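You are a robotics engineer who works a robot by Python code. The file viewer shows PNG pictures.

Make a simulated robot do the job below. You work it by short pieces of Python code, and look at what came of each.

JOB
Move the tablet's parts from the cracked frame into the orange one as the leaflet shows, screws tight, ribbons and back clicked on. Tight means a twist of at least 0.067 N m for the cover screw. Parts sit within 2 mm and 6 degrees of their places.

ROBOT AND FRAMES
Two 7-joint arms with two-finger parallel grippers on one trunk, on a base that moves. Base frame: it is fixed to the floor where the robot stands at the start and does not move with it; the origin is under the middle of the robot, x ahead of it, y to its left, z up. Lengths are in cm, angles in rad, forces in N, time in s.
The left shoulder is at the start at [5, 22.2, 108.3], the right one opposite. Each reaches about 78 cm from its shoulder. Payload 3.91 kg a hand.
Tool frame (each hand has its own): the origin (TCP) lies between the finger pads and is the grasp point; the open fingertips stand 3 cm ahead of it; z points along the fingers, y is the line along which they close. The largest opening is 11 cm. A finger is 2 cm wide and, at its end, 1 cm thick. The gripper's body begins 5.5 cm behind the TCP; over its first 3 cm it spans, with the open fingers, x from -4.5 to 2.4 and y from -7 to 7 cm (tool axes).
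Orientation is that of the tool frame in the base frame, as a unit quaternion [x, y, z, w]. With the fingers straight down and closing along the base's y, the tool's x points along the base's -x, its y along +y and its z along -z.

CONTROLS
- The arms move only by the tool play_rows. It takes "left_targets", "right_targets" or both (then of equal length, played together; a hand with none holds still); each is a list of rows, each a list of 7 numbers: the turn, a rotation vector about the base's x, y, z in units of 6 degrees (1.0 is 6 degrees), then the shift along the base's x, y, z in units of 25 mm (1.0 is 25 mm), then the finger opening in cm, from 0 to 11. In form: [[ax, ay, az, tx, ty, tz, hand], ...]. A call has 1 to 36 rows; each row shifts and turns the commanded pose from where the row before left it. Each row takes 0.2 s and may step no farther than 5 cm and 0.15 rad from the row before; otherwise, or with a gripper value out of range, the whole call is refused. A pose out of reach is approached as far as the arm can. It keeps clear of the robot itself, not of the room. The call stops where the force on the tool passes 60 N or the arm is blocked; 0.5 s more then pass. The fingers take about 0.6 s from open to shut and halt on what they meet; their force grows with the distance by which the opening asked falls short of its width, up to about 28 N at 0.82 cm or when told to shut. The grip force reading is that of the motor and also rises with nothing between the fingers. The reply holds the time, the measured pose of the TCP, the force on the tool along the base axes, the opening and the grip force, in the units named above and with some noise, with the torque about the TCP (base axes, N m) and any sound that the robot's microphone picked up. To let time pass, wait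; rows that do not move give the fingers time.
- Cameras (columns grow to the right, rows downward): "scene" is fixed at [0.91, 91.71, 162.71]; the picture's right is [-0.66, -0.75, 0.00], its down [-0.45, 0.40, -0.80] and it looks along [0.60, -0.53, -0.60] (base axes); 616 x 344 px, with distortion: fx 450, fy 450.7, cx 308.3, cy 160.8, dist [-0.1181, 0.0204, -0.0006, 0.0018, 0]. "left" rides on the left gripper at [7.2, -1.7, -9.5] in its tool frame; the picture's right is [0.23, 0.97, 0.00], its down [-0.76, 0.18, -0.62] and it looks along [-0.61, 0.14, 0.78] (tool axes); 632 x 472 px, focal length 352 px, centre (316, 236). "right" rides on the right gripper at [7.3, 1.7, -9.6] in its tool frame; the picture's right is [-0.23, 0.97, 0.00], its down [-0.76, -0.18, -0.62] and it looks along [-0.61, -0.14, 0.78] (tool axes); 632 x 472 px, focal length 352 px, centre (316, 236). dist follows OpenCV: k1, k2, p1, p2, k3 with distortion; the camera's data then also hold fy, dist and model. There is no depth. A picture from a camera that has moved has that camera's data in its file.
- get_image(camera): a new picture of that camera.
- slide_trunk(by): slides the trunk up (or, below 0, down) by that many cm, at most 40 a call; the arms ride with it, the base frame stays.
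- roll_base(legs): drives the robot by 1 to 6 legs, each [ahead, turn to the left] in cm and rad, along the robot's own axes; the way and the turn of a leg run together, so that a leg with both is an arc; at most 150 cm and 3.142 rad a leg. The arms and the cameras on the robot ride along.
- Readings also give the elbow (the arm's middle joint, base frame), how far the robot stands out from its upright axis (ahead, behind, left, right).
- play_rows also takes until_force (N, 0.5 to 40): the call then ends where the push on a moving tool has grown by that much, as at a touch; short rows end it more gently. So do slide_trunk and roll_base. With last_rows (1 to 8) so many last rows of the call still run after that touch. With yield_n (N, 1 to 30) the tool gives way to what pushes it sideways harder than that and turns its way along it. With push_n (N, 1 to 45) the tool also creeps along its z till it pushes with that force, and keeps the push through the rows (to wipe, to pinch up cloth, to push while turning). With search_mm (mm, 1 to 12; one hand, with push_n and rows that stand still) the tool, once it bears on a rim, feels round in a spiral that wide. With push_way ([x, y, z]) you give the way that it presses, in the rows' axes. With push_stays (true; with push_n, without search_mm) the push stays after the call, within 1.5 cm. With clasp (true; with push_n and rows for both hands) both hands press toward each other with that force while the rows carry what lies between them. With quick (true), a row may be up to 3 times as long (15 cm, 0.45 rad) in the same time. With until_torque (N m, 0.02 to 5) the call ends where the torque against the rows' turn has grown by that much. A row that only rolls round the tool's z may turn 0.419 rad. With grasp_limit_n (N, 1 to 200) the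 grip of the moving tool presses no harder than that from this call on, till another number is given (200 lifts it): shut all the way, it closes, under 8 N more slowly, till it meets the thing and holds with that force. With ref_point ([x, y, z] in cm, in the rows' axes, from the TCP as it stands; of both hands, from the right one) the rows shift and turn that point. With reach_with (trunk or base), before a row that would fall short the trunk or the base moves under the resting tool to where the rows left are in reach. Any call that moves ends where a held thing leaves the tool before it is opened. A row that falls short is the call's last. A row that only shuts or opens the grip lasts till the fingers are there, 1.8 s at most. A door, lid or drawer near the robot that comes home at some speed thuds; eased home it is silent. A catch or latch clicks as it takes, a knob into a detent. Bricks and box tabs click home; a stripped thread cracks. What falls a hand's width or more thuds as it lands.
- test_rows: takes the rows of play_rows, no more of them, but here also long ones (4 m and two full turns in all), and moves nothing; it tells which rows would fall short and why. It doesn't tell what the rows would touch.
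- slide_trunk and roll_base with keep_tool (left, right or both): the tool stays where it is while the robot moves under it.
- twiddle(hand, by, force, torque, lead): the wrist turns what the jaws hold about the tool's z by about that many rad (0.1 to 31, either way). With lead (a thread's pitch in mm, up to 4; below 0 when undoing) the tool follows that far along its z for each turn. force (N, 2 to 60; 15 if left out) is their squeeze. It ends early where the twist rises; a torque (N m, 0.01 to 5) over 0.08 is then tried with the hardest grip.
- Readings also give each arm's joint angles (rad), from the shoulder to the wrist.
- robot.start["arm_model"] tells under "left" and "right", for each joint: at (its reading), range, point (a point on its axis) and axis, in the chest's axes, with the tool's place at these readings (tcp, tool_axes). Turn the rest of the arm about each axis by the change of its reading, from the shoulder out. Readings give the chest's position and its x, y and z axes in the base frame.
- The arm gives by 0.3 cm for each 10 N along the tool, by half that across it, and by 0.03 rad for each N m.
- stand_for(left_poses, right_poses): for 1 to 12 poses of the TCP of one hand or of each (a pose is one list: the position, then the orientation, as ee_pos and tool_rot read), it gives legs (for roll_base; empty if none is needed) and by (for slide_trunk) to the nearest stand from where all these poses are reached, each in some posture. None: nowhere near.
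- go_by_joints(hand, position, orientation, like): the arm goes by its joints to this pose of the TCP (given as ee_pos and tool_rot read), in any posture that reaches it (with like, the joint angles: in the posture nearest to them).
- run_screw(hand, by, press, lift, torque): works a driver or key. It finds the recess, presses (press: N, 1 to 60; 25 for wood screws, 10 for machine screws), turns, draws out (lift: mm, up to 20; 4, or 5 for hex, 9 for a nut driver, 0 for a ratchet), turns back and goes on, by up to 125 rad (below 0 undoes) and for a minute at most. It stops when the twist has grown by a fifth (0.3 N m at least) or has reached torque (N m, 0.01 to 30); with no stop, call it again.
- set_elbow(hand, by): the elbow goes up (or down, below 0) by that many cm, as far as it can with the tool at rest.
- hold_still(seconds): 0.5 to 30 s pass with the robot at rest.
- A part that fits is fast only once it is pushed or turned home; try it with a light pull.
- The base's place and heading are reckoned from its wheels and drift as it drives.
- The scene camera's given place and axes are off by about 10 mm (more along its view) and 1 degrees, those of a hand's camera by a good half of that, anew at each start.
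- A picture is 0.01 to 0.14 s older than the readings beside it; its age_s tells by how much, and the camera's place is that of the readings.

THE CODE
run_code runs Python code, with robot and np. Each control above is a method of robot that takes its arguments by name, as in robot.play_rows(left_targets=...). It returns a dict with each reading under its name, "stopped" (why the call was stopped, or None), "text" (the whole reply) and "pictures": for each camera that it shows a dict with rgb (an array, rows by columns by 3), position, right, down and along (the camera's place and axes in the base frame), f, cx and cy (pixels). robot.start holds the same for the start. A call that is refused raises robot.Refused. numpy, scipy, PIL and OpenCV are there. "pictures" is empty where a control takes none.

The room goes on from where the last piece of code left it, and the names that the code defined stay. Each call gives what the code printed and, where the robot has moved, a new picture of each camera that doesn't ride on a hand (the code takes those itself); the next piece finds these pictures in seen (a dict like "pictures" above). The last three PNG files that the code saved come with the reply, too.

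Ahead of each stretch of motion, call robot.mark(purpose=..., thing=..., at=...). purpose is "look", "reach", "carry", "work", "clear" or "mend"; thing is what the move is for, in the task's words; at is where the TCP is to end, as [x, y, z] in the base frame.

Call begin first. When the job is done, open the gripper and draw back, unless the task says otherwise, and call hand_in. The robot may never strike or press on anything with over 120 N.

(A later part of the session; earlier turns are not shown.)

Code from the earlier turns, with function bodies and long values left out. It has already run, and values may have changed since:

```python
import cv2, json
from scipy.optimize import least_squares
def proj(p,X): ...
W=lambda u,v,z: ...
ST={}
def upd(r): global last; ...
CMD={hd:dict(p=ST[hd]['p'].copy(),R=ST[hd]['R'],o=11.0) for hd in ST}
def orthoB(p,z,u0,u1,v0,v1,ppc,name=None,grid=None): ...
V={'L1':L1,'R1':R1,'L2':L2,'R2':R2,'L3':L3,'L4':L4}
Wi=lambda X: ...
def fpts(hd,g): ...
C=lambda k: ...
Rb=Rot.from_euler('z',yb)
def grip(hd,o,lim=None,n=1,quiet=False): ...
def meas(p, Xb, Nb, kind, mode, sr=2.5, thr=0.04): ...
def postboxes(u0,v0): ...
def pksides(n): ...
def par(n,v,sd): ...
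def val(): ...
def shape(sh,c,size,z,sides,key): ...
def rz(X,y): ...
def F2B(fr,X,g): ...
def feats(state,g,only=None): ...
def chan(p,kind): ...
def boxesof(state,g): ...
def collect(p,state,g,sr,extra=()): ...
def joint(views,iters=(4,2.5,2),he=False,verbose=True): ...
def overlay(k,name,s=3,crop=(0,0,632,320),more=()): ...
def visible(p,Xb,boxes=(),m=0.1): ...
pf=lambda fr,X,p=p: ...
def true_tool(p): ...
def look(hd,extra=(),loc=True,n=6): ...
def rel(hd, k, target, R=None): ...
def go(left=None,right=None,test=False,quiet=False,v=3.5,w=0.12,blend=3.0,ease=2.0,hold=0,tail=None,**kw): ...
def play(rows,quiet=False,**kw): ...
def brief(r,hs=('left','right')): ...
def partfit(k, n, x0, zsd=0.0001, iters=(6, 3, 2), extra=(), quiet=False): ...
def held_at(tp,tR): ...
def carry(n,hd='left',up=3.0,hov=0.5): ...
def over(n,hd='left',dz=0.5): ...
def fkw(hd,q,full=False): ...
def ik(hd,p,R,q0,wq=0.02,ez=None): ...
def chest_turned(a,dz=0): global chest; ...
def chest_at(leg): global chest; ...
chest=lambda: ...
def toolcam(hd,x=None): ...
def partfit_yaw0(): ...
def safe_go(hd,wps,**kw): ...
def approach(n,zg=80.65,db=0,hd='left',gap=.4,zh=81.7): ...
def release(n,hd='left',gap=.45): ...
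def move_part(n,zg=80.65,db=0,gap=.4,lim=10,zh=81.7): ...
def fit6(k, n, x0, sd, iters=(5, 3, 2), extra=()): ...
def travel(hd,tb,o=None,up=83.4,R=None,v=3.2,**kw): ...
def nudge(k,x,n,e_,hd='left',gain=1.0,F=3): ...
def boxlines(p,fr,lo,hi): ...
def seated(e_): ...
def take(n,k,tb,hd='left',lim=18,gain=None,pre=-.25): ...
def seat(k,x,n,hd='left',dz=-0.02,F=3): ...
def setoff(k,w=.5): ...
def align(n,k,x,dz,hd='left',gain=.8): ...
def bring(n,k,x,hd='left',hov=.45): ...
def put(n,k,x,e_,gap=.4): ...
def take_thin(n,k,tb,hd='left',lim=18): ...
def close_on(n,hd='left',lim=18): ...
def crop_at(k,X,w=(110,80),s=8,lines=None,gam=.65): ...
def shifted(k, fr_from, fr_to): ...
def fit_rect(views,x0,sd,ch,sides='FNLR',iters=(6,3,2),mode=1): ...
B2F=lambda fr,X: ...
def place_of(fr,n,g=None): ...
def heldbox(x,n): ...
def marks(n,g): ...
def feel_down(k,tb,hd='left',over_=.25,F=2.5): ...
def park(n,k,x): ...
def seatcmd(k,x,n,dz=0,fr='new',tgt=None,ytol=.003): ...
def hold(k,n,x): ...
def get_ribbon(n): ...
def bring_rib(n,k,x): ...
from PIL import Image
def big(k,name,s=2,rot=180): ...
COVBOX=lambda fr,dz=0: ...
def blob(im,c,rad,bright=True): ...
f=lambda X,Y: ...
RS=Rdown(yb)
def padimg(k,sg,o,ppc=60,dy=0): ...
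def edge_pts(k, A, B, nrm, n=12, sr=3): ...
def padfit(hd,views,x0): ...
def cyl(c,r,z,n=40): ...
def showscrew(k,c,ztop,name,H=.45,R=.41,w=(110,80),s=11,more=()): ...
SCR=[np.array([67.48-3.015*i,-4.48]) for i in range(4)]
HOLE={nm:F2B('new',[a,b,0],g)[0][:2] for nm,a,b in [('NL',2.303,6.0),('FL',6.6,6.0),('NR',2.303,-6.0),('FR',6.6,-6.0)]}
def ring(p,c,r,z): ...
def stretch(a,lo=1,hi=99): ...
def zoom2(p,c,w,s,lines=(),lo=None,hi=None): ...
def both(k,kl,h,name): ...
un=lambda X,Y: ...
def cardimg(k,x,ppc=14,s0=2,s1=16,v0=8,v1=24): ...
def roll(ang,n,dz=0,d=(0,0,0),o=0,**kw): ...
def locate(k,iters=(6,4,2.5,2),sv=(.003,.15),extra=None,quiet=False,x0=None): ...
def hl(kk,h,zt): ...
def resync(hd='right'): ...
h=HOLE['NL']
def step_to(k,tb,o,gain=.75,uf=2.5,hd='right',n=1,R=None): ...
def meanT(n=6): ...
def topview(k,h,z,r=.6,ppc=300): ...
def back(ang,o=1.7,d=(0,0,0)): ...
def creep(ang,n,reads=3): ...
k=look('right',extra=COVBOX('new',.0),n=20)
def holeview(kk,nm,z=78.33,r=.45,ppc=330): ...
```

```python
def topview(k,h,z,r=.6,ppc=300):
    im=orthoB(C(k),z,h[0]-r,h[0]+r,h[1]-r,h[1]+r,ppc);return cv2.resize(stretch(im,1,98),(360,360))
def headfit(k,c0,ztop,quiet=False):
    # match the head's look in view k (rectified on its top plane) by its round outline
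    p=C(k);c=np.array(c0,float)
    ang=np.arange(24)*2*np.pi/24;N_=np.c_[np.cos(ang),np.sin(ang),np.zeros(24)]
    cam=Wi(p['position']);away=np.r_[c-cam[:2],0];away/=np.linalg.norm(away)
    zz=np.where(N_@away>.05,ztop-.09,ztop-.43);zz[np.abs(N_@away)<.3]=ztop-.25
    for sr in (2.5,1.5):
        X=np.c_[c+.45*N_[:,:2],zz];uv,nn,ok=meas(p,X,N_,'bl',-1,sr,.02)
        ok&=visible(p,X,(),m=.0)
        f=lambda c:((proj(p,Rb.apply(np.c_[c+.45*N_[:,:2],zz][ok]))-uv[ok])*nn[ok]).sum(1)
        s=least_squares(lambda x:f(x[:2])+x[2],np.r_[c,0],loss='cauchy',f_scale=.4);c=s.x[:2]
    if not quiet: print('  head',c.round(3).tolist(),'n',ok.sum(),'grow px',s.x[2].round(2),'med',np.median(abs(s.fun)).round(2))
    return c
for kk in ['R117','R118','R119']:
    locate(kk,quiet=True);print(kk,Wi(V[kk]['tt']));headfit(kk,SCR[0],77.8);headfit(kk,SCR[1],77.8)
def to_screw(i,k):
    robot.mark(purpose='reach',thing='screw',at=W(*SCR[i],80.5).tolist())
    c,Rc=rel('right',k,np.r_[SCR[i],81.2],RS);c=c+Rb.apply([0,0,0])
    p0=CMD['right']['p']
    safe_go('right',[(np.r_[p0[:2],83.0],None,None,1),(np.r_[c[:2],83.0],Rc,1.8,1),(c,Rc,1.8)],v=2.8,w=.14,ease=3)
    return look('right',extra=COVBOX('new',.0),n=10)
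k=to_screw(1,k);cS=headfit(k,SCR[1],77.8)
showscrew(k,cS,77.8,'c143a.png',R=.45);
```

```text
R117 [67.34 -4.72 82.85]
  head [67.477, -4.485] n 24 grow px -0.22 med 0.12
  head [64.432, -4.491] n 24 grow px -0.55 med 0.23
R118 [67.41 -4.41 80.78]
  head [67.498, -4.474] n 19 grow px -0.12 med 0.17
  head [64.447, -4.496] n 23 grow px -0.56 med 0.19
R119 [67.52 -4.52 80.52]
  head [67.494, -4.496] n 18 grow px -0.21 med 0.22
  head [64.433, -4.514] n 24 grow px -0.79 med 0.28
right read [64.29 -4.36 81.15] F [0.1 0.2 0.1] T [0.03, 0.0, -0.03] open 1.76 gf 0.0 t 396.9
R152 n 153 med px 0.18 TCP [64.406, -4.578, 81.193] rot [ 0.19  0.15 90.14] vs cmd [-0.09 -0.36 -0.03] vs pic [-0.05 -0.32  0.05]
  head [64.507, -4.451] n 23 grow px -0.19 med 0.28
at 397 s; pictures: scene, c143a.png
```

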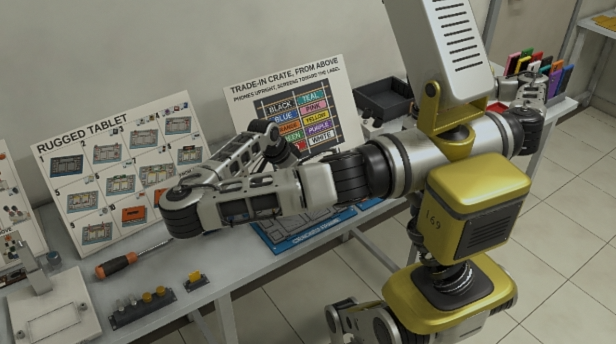

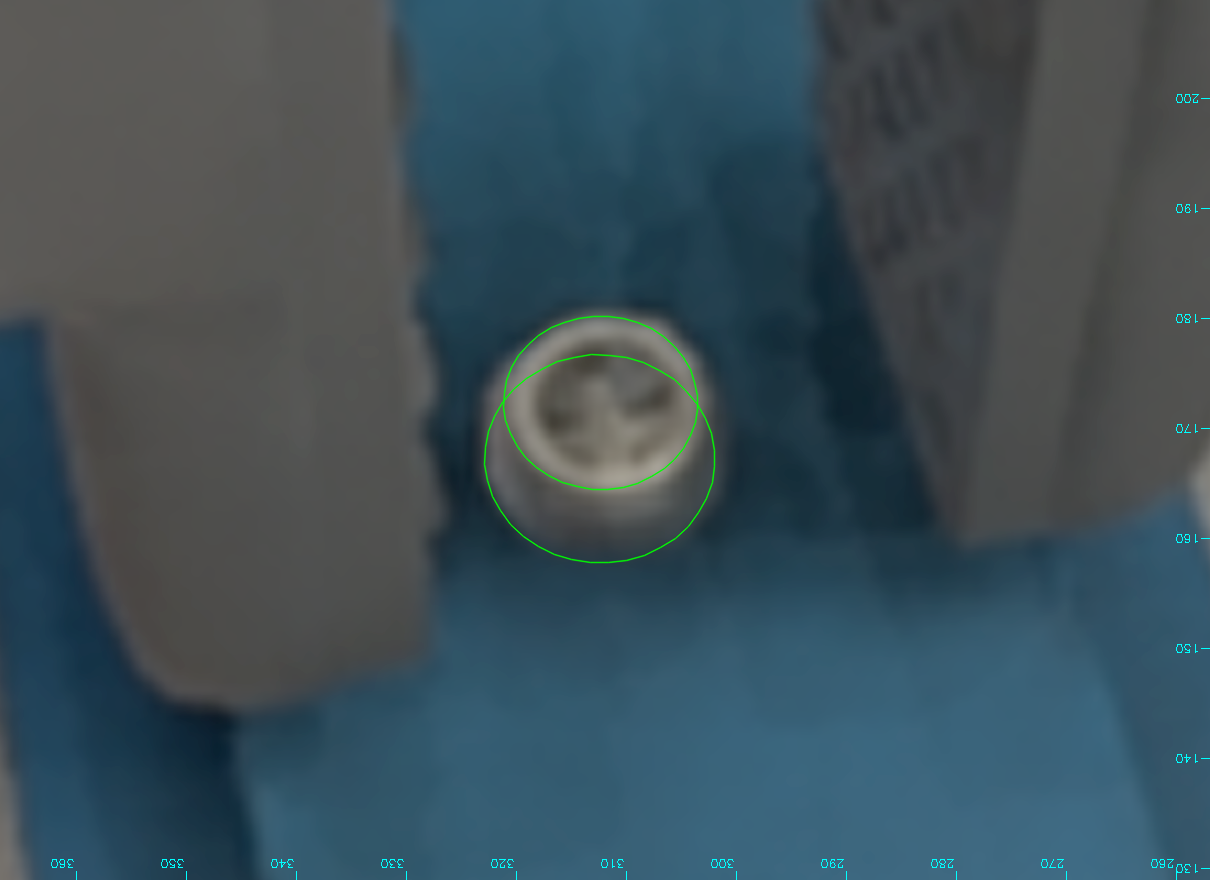

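```python
step_to(k,np.r_[cS,80.49],1.7,n=3,gain=.7)
k=look('right',extra=COVBOX('new',.0),n=10);cS=headfit(k,cS,77.8);print('screw - TCP',cS-Wi(V[k]['tt'])[:2])
```

```text
step [ 0.1   0.13 -0.7 ]
right read [64.49 -4.16 80.51] F [-0.2 -0.2 -0.3] T [0.01, 0.0, 0.02] open 1.76 gf 0.1 t 397.8
R153 n 136 med px 0.2 TCP [64.501, -4.445, 80.54] rot [ 0.28  0.22 90.21] vs cmd [-0.07 -0.31  0.02] vs pic [-0.12 -0.49 -0.1 ]
  head [64.508, -4.508] n 16 grow px -0.23 med 0.15
screw - TCP [ 0.01 -0.06]
at 398 s; pictures: scene
```

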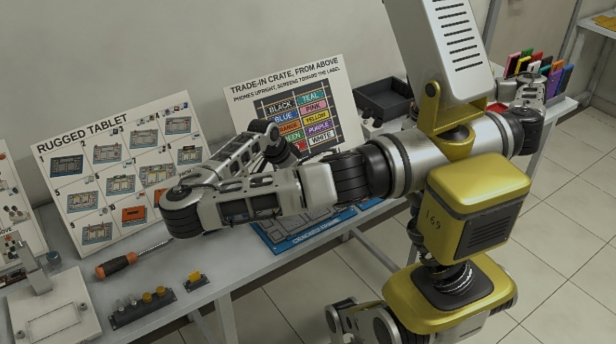

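```python
def pick_and_carry(k,cS,nm):
    pre=cS-Wi(V[k]['tt'])[:2]
    grip('right',0.,200)
    k1=look('right',extra=COVBOX('new',.0),n=10);t1=Wi(V[k1]['tt'])
    INH.update(du=float(cS[0]-t1[0]),ztop=float(77.8-t1[2]),R=V[k1]['tRR'],k=k1);print('in hand',INH['du'],INH['ztop'])
    robot.mark(purpose='carry',thing='screw',at=W(*HOLE[nm],81.7).tolist())
    c,Rc=rel('right',k1,np.r_[HOLE[nm]-[INH['du'],0],79.31-INH['ztop']+.45],None);p0=CMD['right']['p']
    play({'right':[[0,0,0,0,0,dz/2.5,0] for dz in (.15,.3,.5)]},until_force=5,quiet=True)
    safe_go('right',[(np.r_[p0[:2],83.0],None,None,.8),(np.r_[c[:2],83.0],None,None,.4),(c,None,None)],v=2.2,ease=2)
    return look('right',extra=COVBOX('new',.0),n=10)
INH={}
k=pick_and_carry(k,cS,'FR')
def inhand(k,nm,name):
    tt=Wi(V[k]['tt']);p=C(k);c=tt[:2]+[INH['du'],0]
    L=[ring(p,c,.37,tt[2]+INH['ztop']),ring(p,c,.45,tt[2]+INH['ztop']-.45),ring(p,HOLE[nm],.15,78.27)]
    Image.fromarray(np.hstack([zoom2(V[INH['k']],(308,170),(40,56),11),zoom2(V[k],(308,170),(40,56),11),zoom2(V[k],(308,170),(40,56),11,L)])).save(name)
    print('bore - screw',HOLE[nm]-c,'head top',tt[2]+INH['ztop'])
inhand(k,'FR','c144a.png');overlay(k,'c144b.png',2)
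```

```text
right read [64.48 -4.18 80.54] F [-0.8 -1.   0.9] T [-0.04, 0.01, 0.03] open 0.75 gf 28.1 t 398.4
R154 n 135 med px 0.19 TCP [64.504, -4.477, 80.565] rot [ 0.23  0.23 90.19] vs cmd [-0.06 -0.35  0.04] vs pic [-0.11 -0.5  -0.11]
in hand 0.004221324772871071 -2.76546356218455
right read [71.33  6.89 82.48] F [ 0.8  0.5 -0.3] T [-0.02, -0.01, 0.0] open 0.75 gf 28.2 t 401.6
R155 n 133 med px 0.15 TCP [71.34, 6.646, 82.617] rot [ 0.23  0.18 90.09] vs cmd [-0.02 -0.27  0.13] vs pic [-0.07 -0.39  0.11]
bore - screw [-0.04 -0.08] head top 79.85185020092698
at 402 s; pictures: scene, c144a.png, c144b.png
```

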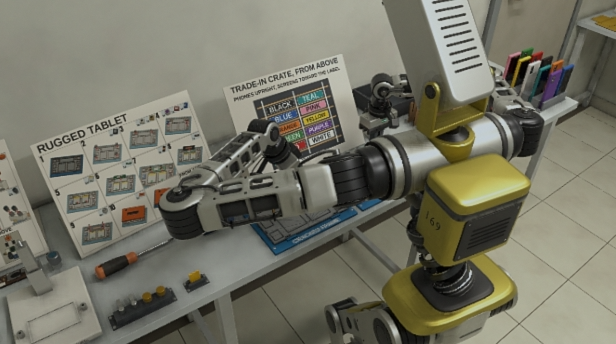

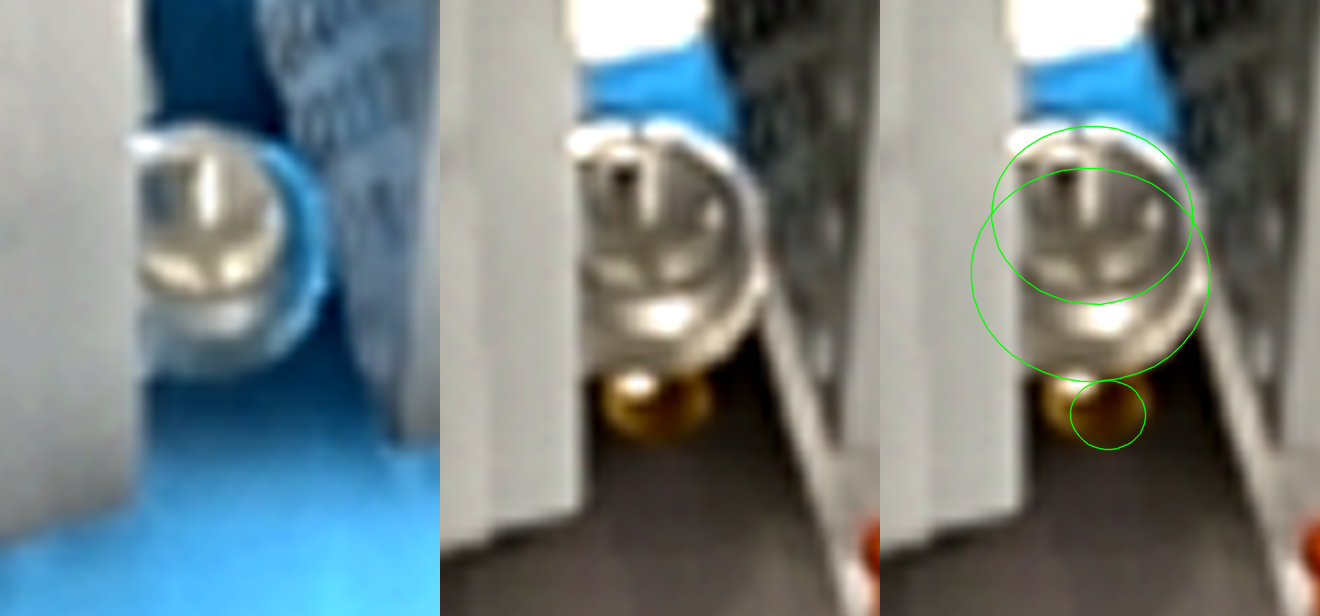

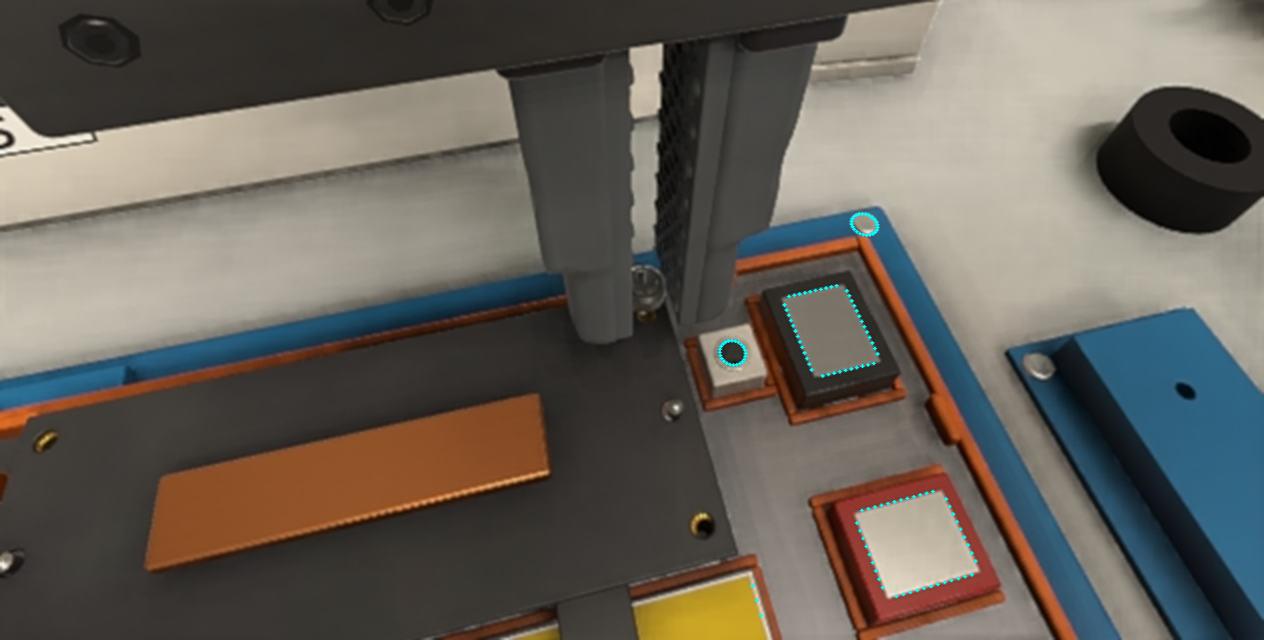

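```python
Image.fromarray(np.hstack([holeview(k,'NR',78.27),holeview(k,'NR',78.4),holeview(k,'FL',78.27),holeview(k,'FL',78.4)])).save('c145a.png')
nm='FR';bias=np.array([.015,.012])
aim=HOLE[nm]+bias-[INH['du'],0]
step_to(k,np.r_[aim,79.31-INH['ztop']+.2],0,gain=.65)
k=look('right',extra=COVBOX('new',.0),n=10);print('to go',aim-Wi(V[k]['tt'])[:2])
```

```text
step [-0.03 -0.07 -0.34]
right read [71.43  6.71 82.25] F [ 0.9  0.1 -0.6] T [0.0, -0.01, 0.0] open 0.75 gf 28.1 t 402.2
R156 n 133 med px 0.15 TCP [71.328, 6.461, 82.272] rot [ 0.31  0.17 90.06] vs cmd [-0.02 -0.41  0.13] vs pic [-0.14 -0.25 -0.05]
to go [-0.01  0.12]
at 402 s; pictures: scene, c145a.png
```

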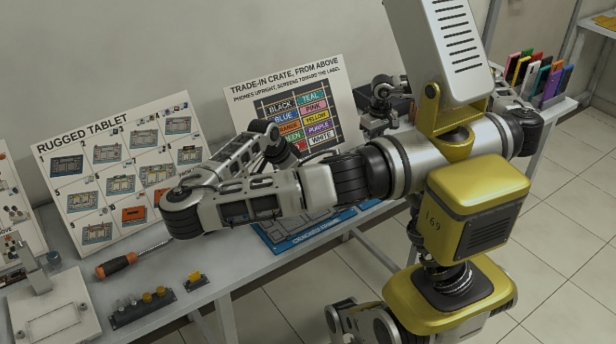

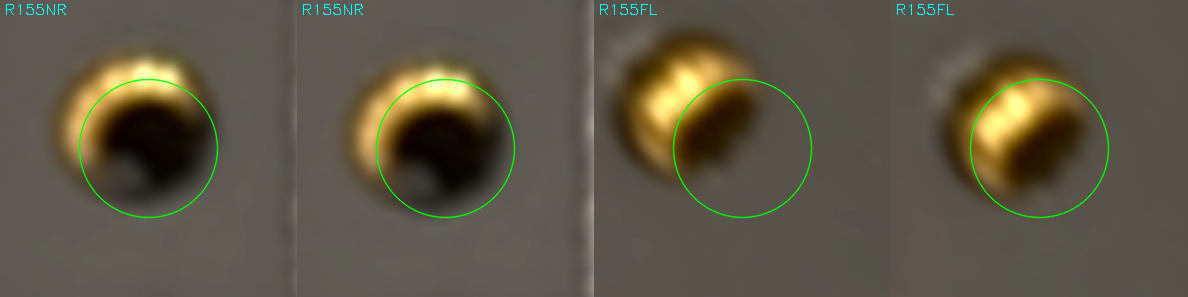

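```python
def sink(k,aim,gain=.7,zt=78.98,uf=2.5):
    tt=Wi(V[k]['tt']);d=Rb.apply(np.r_[(aim-tt[:2])*gain,0]);dz=zt-(tt[2]+INH['ztop']);n=max(2,int(np.ceil(-dz/.06)))
    r=play({'right':[[0,0,0,d[0]/2.5,d[1]/2.5,0,0]]+[[0,0,0,0,0,dz/n/2.5,0]]*n},until_force=uf)
    k=look('right',extra=COVBOX('new',.0),n=10);tt=Wi(V[k]['tt']);print('to go',(aim-tt[:2]).round(3),'head top',round(tt[2]+INH['ztop'],3));return k
k=sink(k,aim)
inhand(k,'FR','c146a.png')
```

```text
right read [71.43  6.86 82.15] F [-0.5 -0.5  0.5] T [0.0, -0.04, 0.01] open 0.75 gf 28.1 t 404.0
   ["stopped in row 7 (right hand): the force on the tool changed by as much as was asked; the commanded pose now lies on the row's line, as far along as the tool got"]
R157 n 133 med px 0.18 TCP [71.348, 6.601, 82.14] rot [ 0.3  0.1 90.1] vs cmd [ 0.01 -0.35  0.12] vs pic [ 0.   -0.31  0.  ]
to go [-0.03 -0.02] head top 79.375
bore - screw [-0.05 -0.03] head top 79.37479802371423
at 404 s; pictures: scene, c146a.png
```

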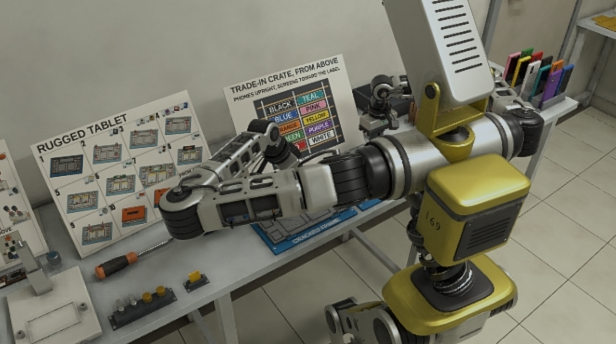

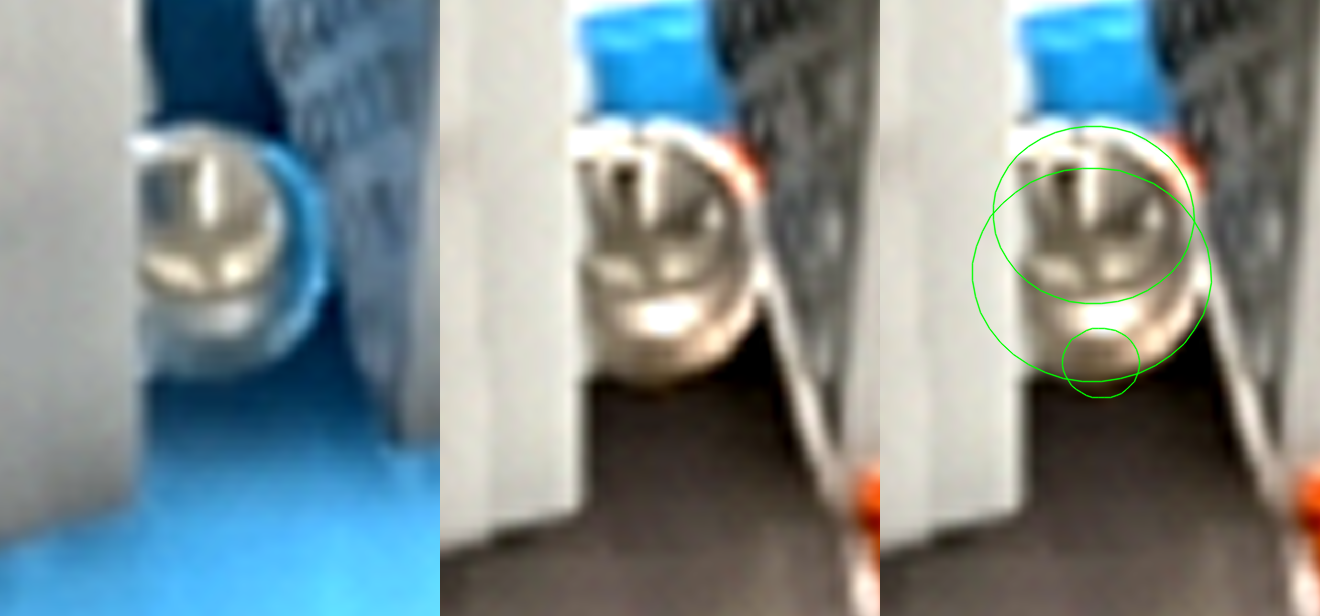

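```python
aim=HOLE[nm]-[INH['du'],0]
k=sink(k,aim,gain=.9,zt=79.02,uf=3)
```

```text
right read [71.42  6.86 82.15] F [-0.  -0.6  0.5] T [-0.04, 0.01, -0.01] open 0.75 gf 28.3 t 405.5
   ["stopped in row 5 (right hand): the force on the tool changed by as much as was asked; the commanded pose now lies on the row's line, as far along as the tool got"]
R158 n 133 med px 0.17 TCP [71.34, 6.603, 82.145] rot [ 0.34  0.08 90.09] vs cmd [ 0.05 -0.32  0.12] vs pic [ 0.   -0.31  0.01]
to go [-0.04 -0.04] head top 79.379
at 405 s; pictures: scene
```

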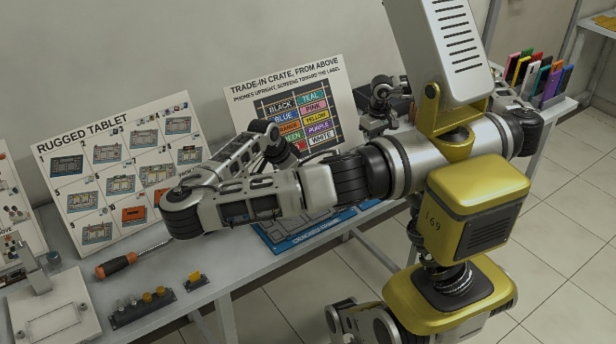

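```python
d=Rb.apply([-.035,-.04,0])
r=play({'right':[[0,0,0,d[0]/2.5,d[1]/2.5,.06/2.5,0]]})
k=look('right',extra=COVBOX('new',.0),n=10);tt=Wi(V[k]['tt']);print('to go',(aim-tt[:2]).round(3),'head top',round(tt[2]+INH['ztop'],3))
```

```text
right read [71.3   6.79 82.03] F [ 1.7 -0.5  0.1] T [0.0, -0.09, 0.0] open 0.75 gf 28.1 t 405.8
R159 n 133 med px 0.14 TCP [71.265, 6.597, 82.144] rot [ 0.23 -0.06 90.1 ] vs cmd [ 0.01 -0.28  0.06] vs pic [-0.15 -0.38  0.1 ]
to go [ 0.03 -0.03] head top 79.378
at 406 s; pictures: scene
```

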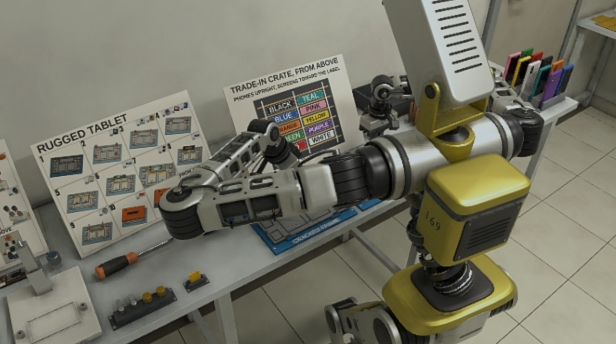

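```python
k=sink(k,aim,gain=.8,zt=79.02,uf=3.5)
```

```text
right read [71.29  6.88 81.66] F [ 0.2  0.2 -0.2] T [0.04, 0.01, 0.0] open 0.8 gf 27.7 t 407.6
R160 n 133 med px 0.18 TCP [71.336, 6.524, 81.774] rot [ 0.32  0.23 90.05] vs cmd [ 0.05 -0.33  0.05] vs pic [-0.09 -0.47  0.04]
to go [-0.04  0.04] head top 79.008
at 408 s; pictures: scene
```

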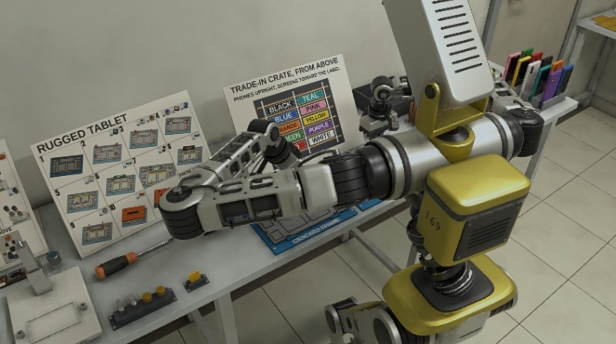

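```python
inhand(k,'FR','c147a.png')
```

```text
bore - screw [-0.04  0.04] head top 79.00848361821514
at 408 s; pictures: c147a.png
```

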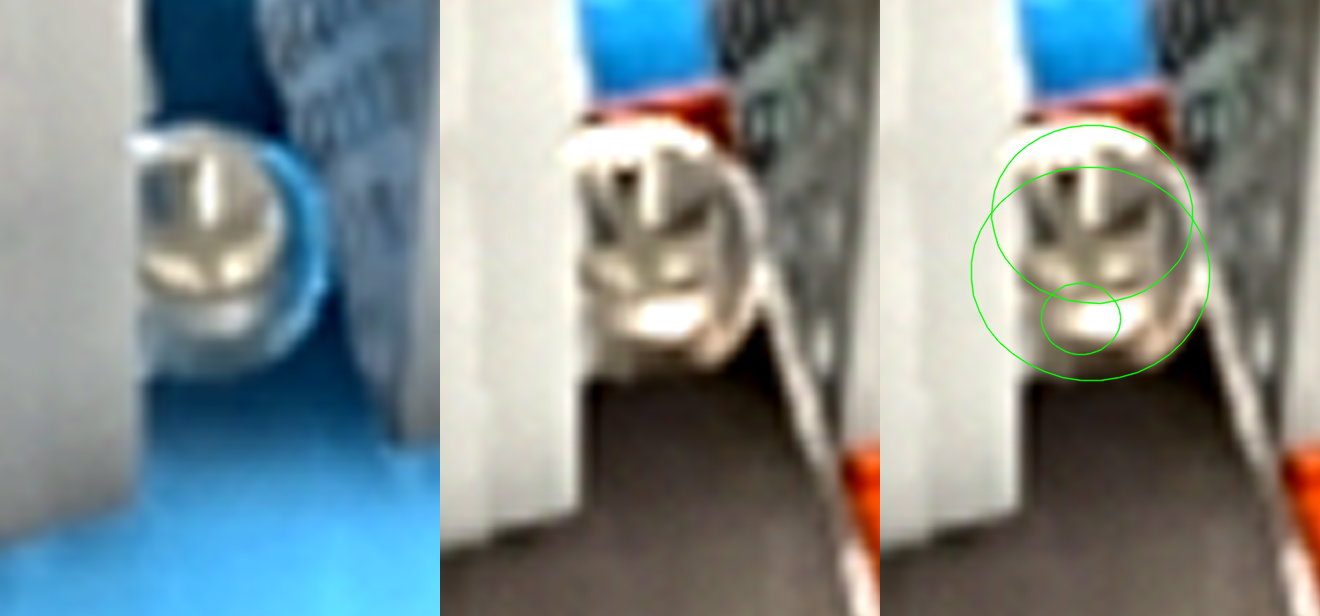

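```python
robot.mark(purpose='work',thing='screw',at=W(*HOLE[nm],81.6).tolist())
d=Rb.apply([-.02,.02,0])
r=roll(1.57,8,dz=-.04,d=d,until_torque=.08)
r=robot.play_rows(right_targets=[[0,0,0,0,0,0,0]]*3);upd(r);print(r['right_mean force'],r['right_opening'])
k=look('right',extra=COVBOX('new',.0),n=10)
inhand(k,'FR','c148a.png')
```

```text
right read [71.28  6.87 81.66] F [0.2 0.  0.7] T [-0.01, -0.02, 0.03] open 0.79 gf 27.8 t 409.6
[0.22, -0.32, 0.11] 0.79
R161 n 190 med px 0.08 TCP [71.289, 6.533, 81.756] rot [0.15 0.02 0.19] vs cmd [ 0.02 -0.34  0.07] vs pic [-0.13 -0.28 -0.05]
bore - screw [0.01 0.03] head top 78.99045488387242
at 410 s; pictures: scene, c148a.png
```

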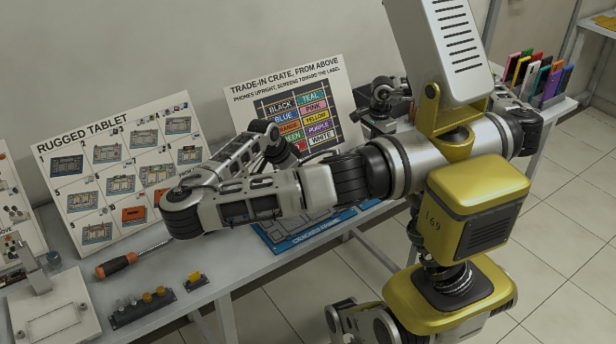

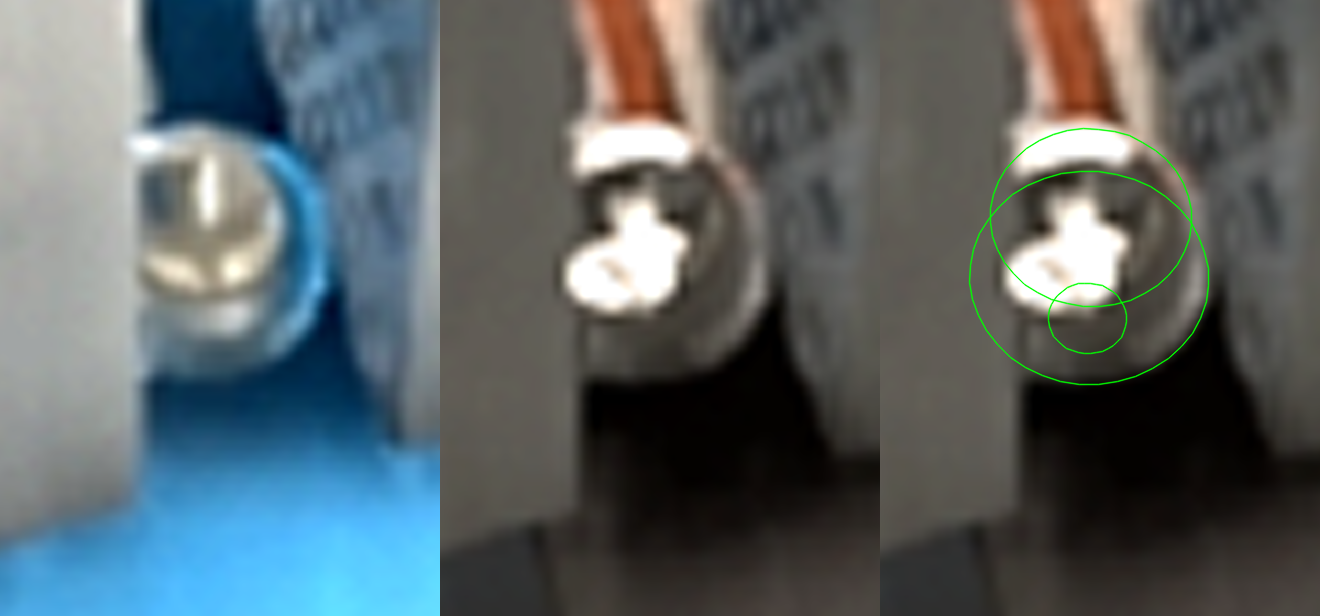

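```python
r=play({'right':[[0,0,0,0,0,-.04/2.5,0]]*5},until_force=2.5)
k=look('right',extra=COVBOX('new',.0),n=10)
inhand(k,'FR','c149a.png')
```

```text
right read [71.27  6.87 81.65] F [ 3.5 -1.9 -0.6] T [-0.03, -0.06, 0.03] open 0.79 gf 28.0 t 411.4
   ["stopped in row 3 (right hand): the force on the tool changed by as much as was asked; the commanded pose now lies on the row's line, as far along as the tool got"]
R162 n 192 med px 0.08 TCP [71.279, 6.54, 81.756] rot [ 0.05 -0.14  0.2 ] vs cmd [ 0.01 -0.34  0.11] vs pic [-0.11 -0.26  0.07]
bore - screw [0.02 0.03] head top 78.99038709323801
at 411 s; pictures: scene, c149a.png
```

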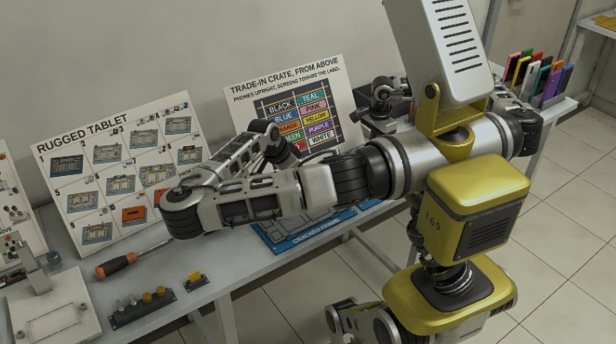

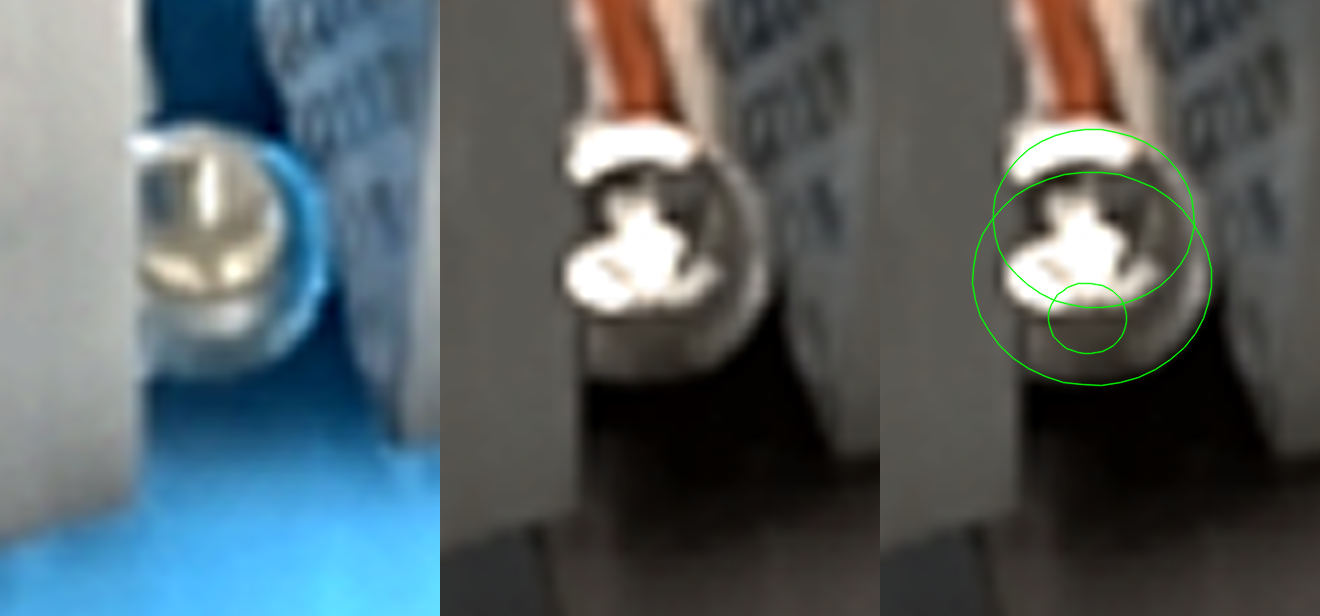

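```python
def fwd(ang,dz=None,ut=.06,step=.2):
    n=int(np.ceil(ang/step));q0=ST['right']['q'][6]
    r=roll(ang,n,dz=-ang/(2*np.pi)*.05 if dz is None else dz,until_torque=ut,quiet=True)
    if r['stopped']:
        CMD['right']['p']=ST['right']['p'].copy();CMD['right']['R']=ST['right']['R']
    print('  fwd',round(ST['right']['q'][6]-q0,2),'F',r['right_wrist_force'],'T',r['right_torque'],'open',r['right_opening'],'STOP' if r['stopped'] else '',[l for l in r['text'].split('\n') if 'heard' in l]);return r
def toRS():
    return float(Wi((RS*CMD['right']['R'].inv()).as_rotvec())[2]%(2*np.pi))
def headz(k,h,z0=78.95):
    # height of a head standing on the axis of hole h, from its outline against the dark cover
    p=C(k);z=z0;ang=np.arange(32)*2*np.pi/32;N_=np.c_[np.cos(ang),np.sin(ang),np.zeros(32)]
    cam=Wi(p['position']);away=np.r_[h-cam[:2],0];away/=np.linalg.norm(away);sel=np.abs(N_@away)>.55;N_=N_[sel]
    dz=np.where(N_@away>0,-.09,-.44)
    for sr in (3,1.5):
        X=np.c_[h+.45*N_[:,:2],z+dz];uv,nn,ok=meas(p,X,N_,'lum',1,sr,.02)
        s=least_squares(lambda x:((proj(p,Rb.apply(np.c_[h+.45*N_[:,:2],x[0]+dz][ok]))-uv[ok])*nn[ok]).sum(1)+x[1],[z,0],loss='cauchy',f_scale=.4);z=s.x[0]
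    return round(z,3),int(ok.sum()),round(s.x[1],2)
for kk in ['R140','R145','R148']: print(kk,headz(kk,HOLE['NL']))
h=HOLE[nm]
fwd(2.95)
back(toRS())
k=look('right',extra=COVBOX('new',.0),n=10);print(headz(k,h))
def sv(k,h,z,name): Image.fromarray(np.hstack([zoom2(V[k],(308,175),(50,56),9,lo=15,hi=150),zoom2(V[k],(308,175),(50,56),9,hl(k,h,z),lo=15,hi=150),cv2.resize(topview(k,h,z-.08),(504,504))])).save(name)
sv(k,h,79.0,'c150a.png')
```

```text
R140 (np.float64(79.045), 20, np.float64(-0.22))
R145 (np.float64(78.89), 20, np.float64(-0.33))
R148 (np.float64(78.855), 20, np.float64(-0.42))
  fwd 2.93 F [3.0, -1.2, 0.5] T [0.01, -0.06, 0.03] open 0.79  []
R163 n 133 med px 0.18 TCP [71.286, 6.481, 81.749] rot [ 0.48 -0.18 90.03] vs cmd [ 0.02 -0.39  0.12] vs pic [-0.02 -0.33  0.07]
(np.float64(79.038), 20, np.float64(-0.15))
at 418 s; pictures: scene, c150a.png
```

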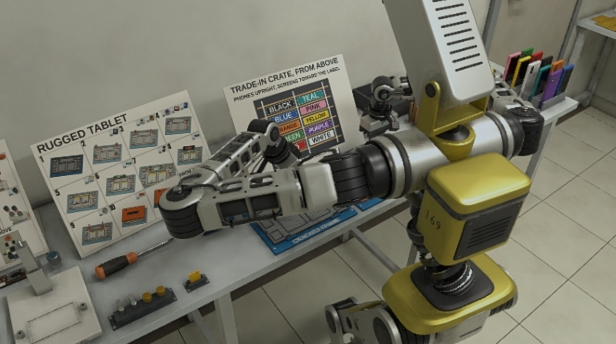

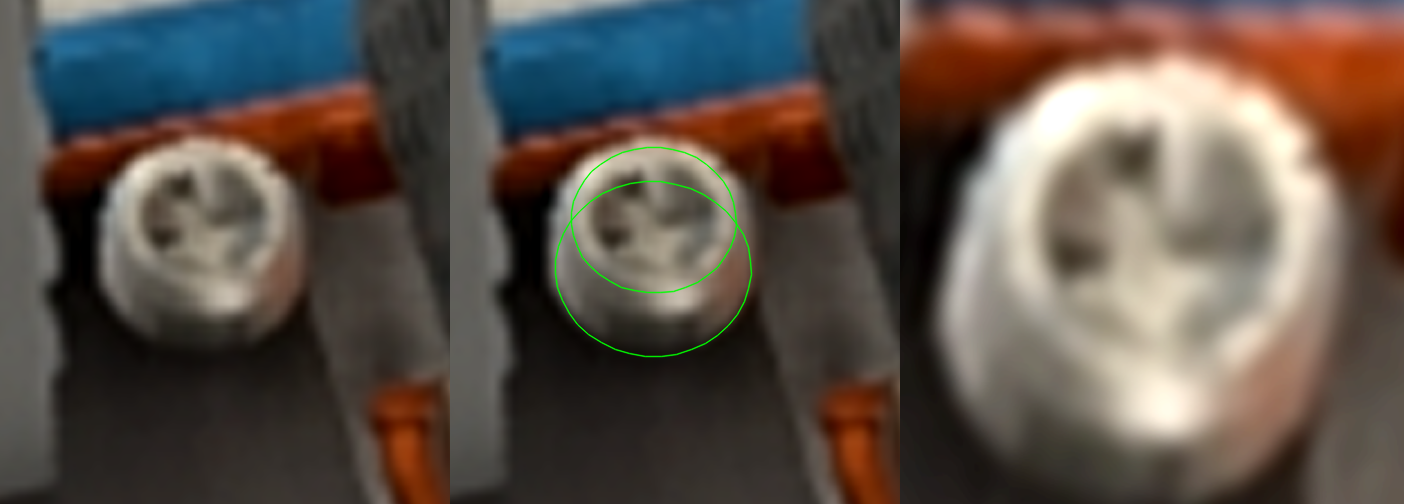

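```python
def shut(d=(0,0,0)):
    return play({'right':[[0,0,0,d[0]/2.5,d[1]/2.5,d[2]/2.5,1.15],[0,0,0,0,0,0,0]]},quiet=True)
def rundown(k,h,zhead,nmax=4):
    tt=Wi(V[k]['tt']);togo=zhead-78.855
    shut(Rb.apply([(h[0]-tt[0])*.6,(h[1]-tt[1])*.5,81.55+togo-tt[2]]))
    tot=0
    for i in range(nmax):
        a=2.68-ST['right']['q'][6];q0=ST['right']['q'][6]
        r=fwd(a,ut=.07,step=.25);tot+=ST['right']['q'][6]-q0
        if r['stopped'] or i==nmax-1: break
        back(ST['right']['q'][6]+2.62);shut()
    return tot
tot=rundown(k,h,79.04);print(tot)
back(toRS())
k=look('right',extra=COVBOX('new',.0),n=10);print(headz(k,h));sv(k,h,78.86,'c151a.png')
```

```text
fwd 4.87 F [1.3, -3.3, 1.3] T [-0.12, -0.06, 0.02] open 0.74  []
  fwd 5.24 F [0.4, -2.5, -0.7] T [-0.06, 0.0, -0.01] open 0.75  []
  fwd 5.25 F [0.8, 0.4, 0.3] T [0.02, -0.05, 0.01] open 0.77  []
right read [71.23  6.82 81.71] F [1.1 0.1 0.3] T [0.04, 0.0, 0.0] open 0.04 gf 21.6 t 452.9
   ['stopped in row 22 (right hand): the held thing left the tool; the commanded pose is now the measured one']
  fwd 4.88 F [1.1, 0.0, 0.3] T [0.04, 0.0, 0.0] open 0.04 STOP []
20.236
R164 n 130 med px 0.17 TCP [71.206, 6.55, 81.829] rot [ 0.59  0.03 89.76] vs cmd [-0.02 -0.26  0.12] vs pic [-0.08 -0.29  0.16]
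(np.float64(78.88), 16, np.float64(-0.22))
at 456 s; pictures: scene, c151a.png
```

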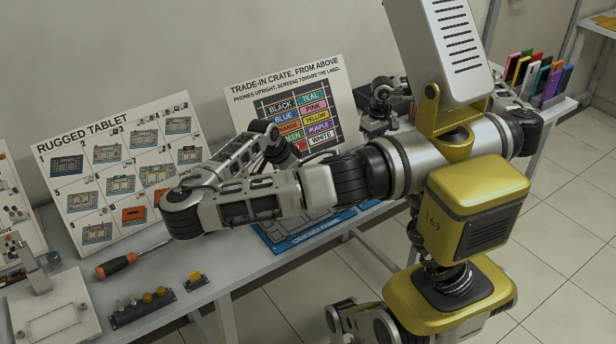

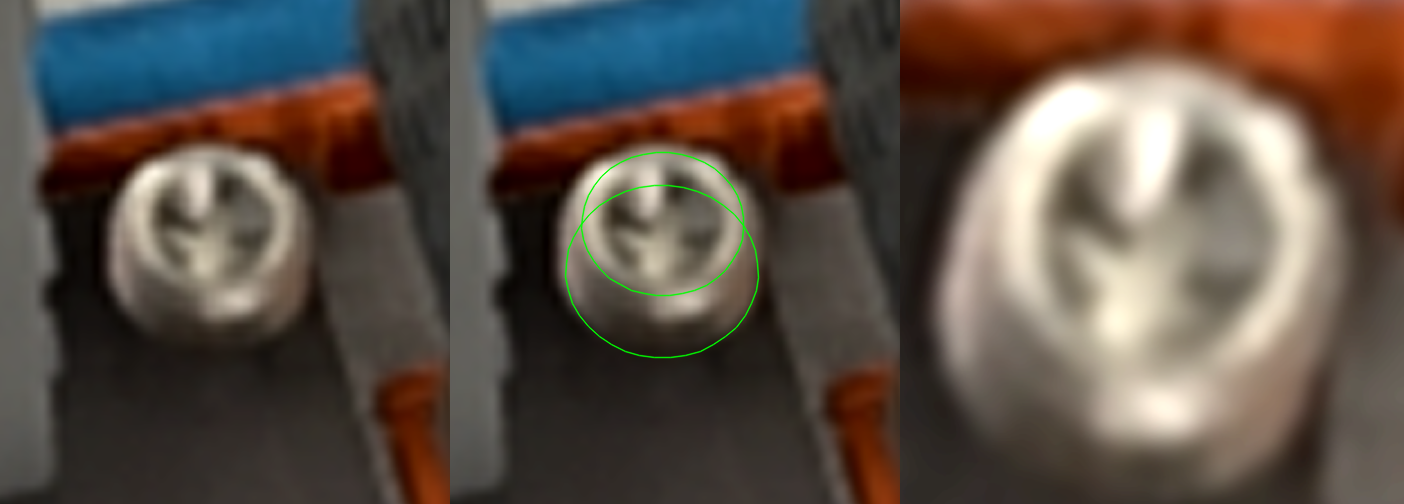

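```python
SCR[2]=np.array([61.5,-4.48]);SCR[3]=np.array([58.5,-4.48])
k=to_screw(2,k);cS=headfit(k,SCR[2],77.8)
overlay(k,'c152a.png',2)
```

```text
right read [61.6  -4.23 81.21] F [0.5 0.4 0.8] T [0.01, 0.01, 0.01] open 1.7 gf 0.1 t 458.8
R165 n 127 med px 0.08 TCP [61.572, -4.393, 81.25] rot [-0.18  0.51 90.11] vs cmd [ 0.05 -0.18  0.17] vs pic [-0.15 -0.34  0.07]
  head [61.513, -4.528] n 23 grow px -0.11 med 0.22
at 459 s; pictures: scene, c152a.png
```

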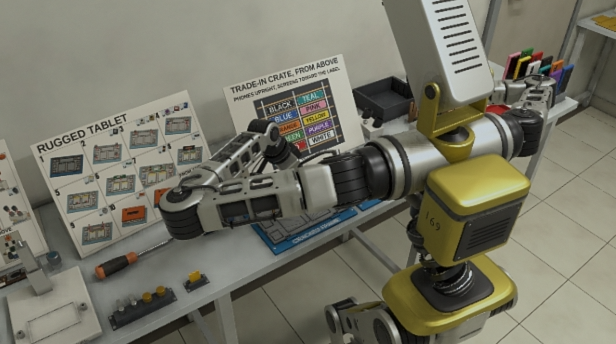

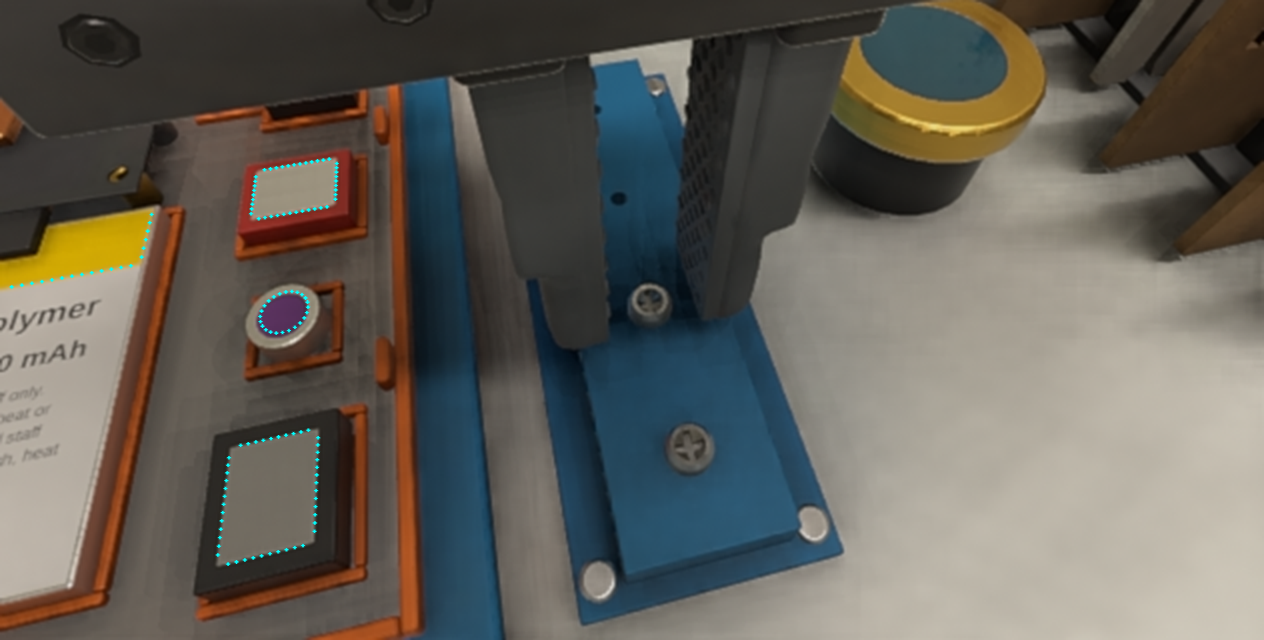

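```python
step_to(k,np.r_[cS,80.48],1.7,n=3,gain=.7,R=RS)
k=look('right',extra=COVBOX('new',.0),n=10);cS=headfit(k,cS,77.8);print('screw - TCP',cS-Wi(V[k]['tt'])[:2])
```

```text
step [-0.06 -0.14 -0.77]
right read [61.47 -4.16 80.37] F [-1.2 -1.4  2.5] T [0.0, 0.03, 0.0] open 1.7 gf 0.1 t 459.7
R166 n 124 med px 0.08 TCP [61.506, -4.461, 80.495] rot [-0.03 -0.04 90.11] vs cmd [ 0.03 -0.15  0.18] vs pic [-0.   -0.42  0.17]
  head [61.524, -4.528] n 16 grow px -0.07 med 0.24
screw - TCP [ 0.02 -0.07]
at 460 s; pictures: scene
```

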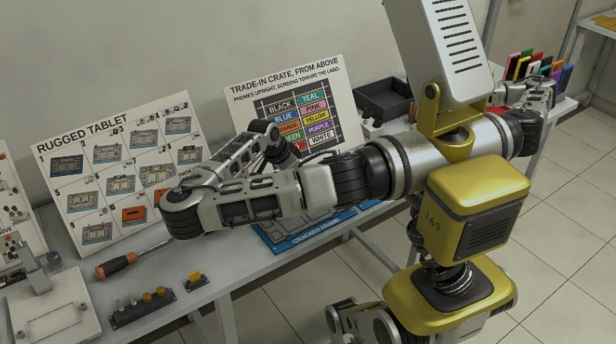

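```python
zb=Wi(V[k]['tt'])[2]-3-77.35   # height bias of this view, from the touch
cS=headfit(k,cS,77.8+zb);print(zb,cS-Wi(V[k]['tt'])[:2])
d=Rb.apply([-.02,-.03,.12])
play({'right':[[0,0,0,d[0]/2.5,d[1]/2.5,d[2]/2.5,1.7]]})
k=look('right',extra=COVBOX('new',.0),n=10);cS=headfit(k,cS,77.8+zb);print('screw - TCP',cS-Wi(V[k]['tt'])[:2])
def pick_and_carry(k,cS,nm,zb=0):
    grip('right',0.,200)
    k1=look('right',extra=COVBOX('new',.0),n=10);t1=Wi(V[k1]['tt'])
    INH.update(du=float(cS[0]-t1[0]),ztop=float(77.8+zb-t1[2]),R=V[k1]['tRR'],k=k1);print('in hand',INH['du'],INH['ztop'])
    robot.mark(purpose='carry',thing='screw',at=W(*HOLE[nm],81.7).tolist())
    c,Rc=rel('right',k1,np.r_[HOLE[nm]-[INH['du'],0],79.35-INH['ztop']+.35+zb],None);p0=CMD['right']['p']
    play({'right':[[0,0,0,0,0,dz/2.5,0] for dz in (.15,.3,.5)]},until_force=5,quiet=True)
    safe_go('right',[(np.r_[p0[:2],83.0],None,None,.8),(np.r_[c[:2],83.0],None,None,.4),(c,None,None)],v=2.2,ease=2)
    return look('right',extra=COVBOX('new',.0),n=10)
nm='NR';k=pick_and_carry(k,cS,nm,zb)
inhand(k,nm,'c153a.png')
```

```text
head [61.446, -4.506] n 15 grow px -0.17 med 0.18
0.14497785903094496 [-0.06 -0.05]
right read [61.39 -4.26 80.48] F [-0.9 -0.9  0. ] T [0.02, -0.02, -0.02] open 1.7 gf 0.1 t 460.2
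R167 n 124 med px 0.08 TCP [61.438, -4.521, 80.573] rot [-0.01 -0.05 90.12] vs cmd [-0.02 -0.18  0.14] vs pic [-0.04 -0.31  0.1 ]
  head [61.448, -4.501] n 15 grow px -0.07 med 0.18
screw - TCP [0.01 0.02]
right read [61.39 -4.26 80.5 ] F [0.7 0.1 0.2] T [-0.04, -0.02, 0.01] open 0.76 gf 28.0 t 460.8
R168 n 124 med px 0.08 TCP [61.443, -4.52, 80.589] rot [-0.06 -0.07 90.1 ] vs cmd [-0.02 -0.18  0.16] vs pic [-0.04 -0.29  0.09]
in hand 0.005598993150009335 -2.643959655301984
right read [67.19  6.64 82.27] F [-0.3 -0.4 -0.7] T [0.0, 0.02, 0.0] open 0.76 gf 28.8 t 464.0
R169 n 137 med px 0.05 TCP [67.145, 6.362, 82.352] rot [ 0.14 -0.2  89.99] vs cmd [ 0.13 -0.37  0.02] vs pic [-0.01 -0.3  -0.08]
bore - screw [-0.14  0.19] head top 79.70777029439995
at 464 s; pictures: scene, c153a.png
```

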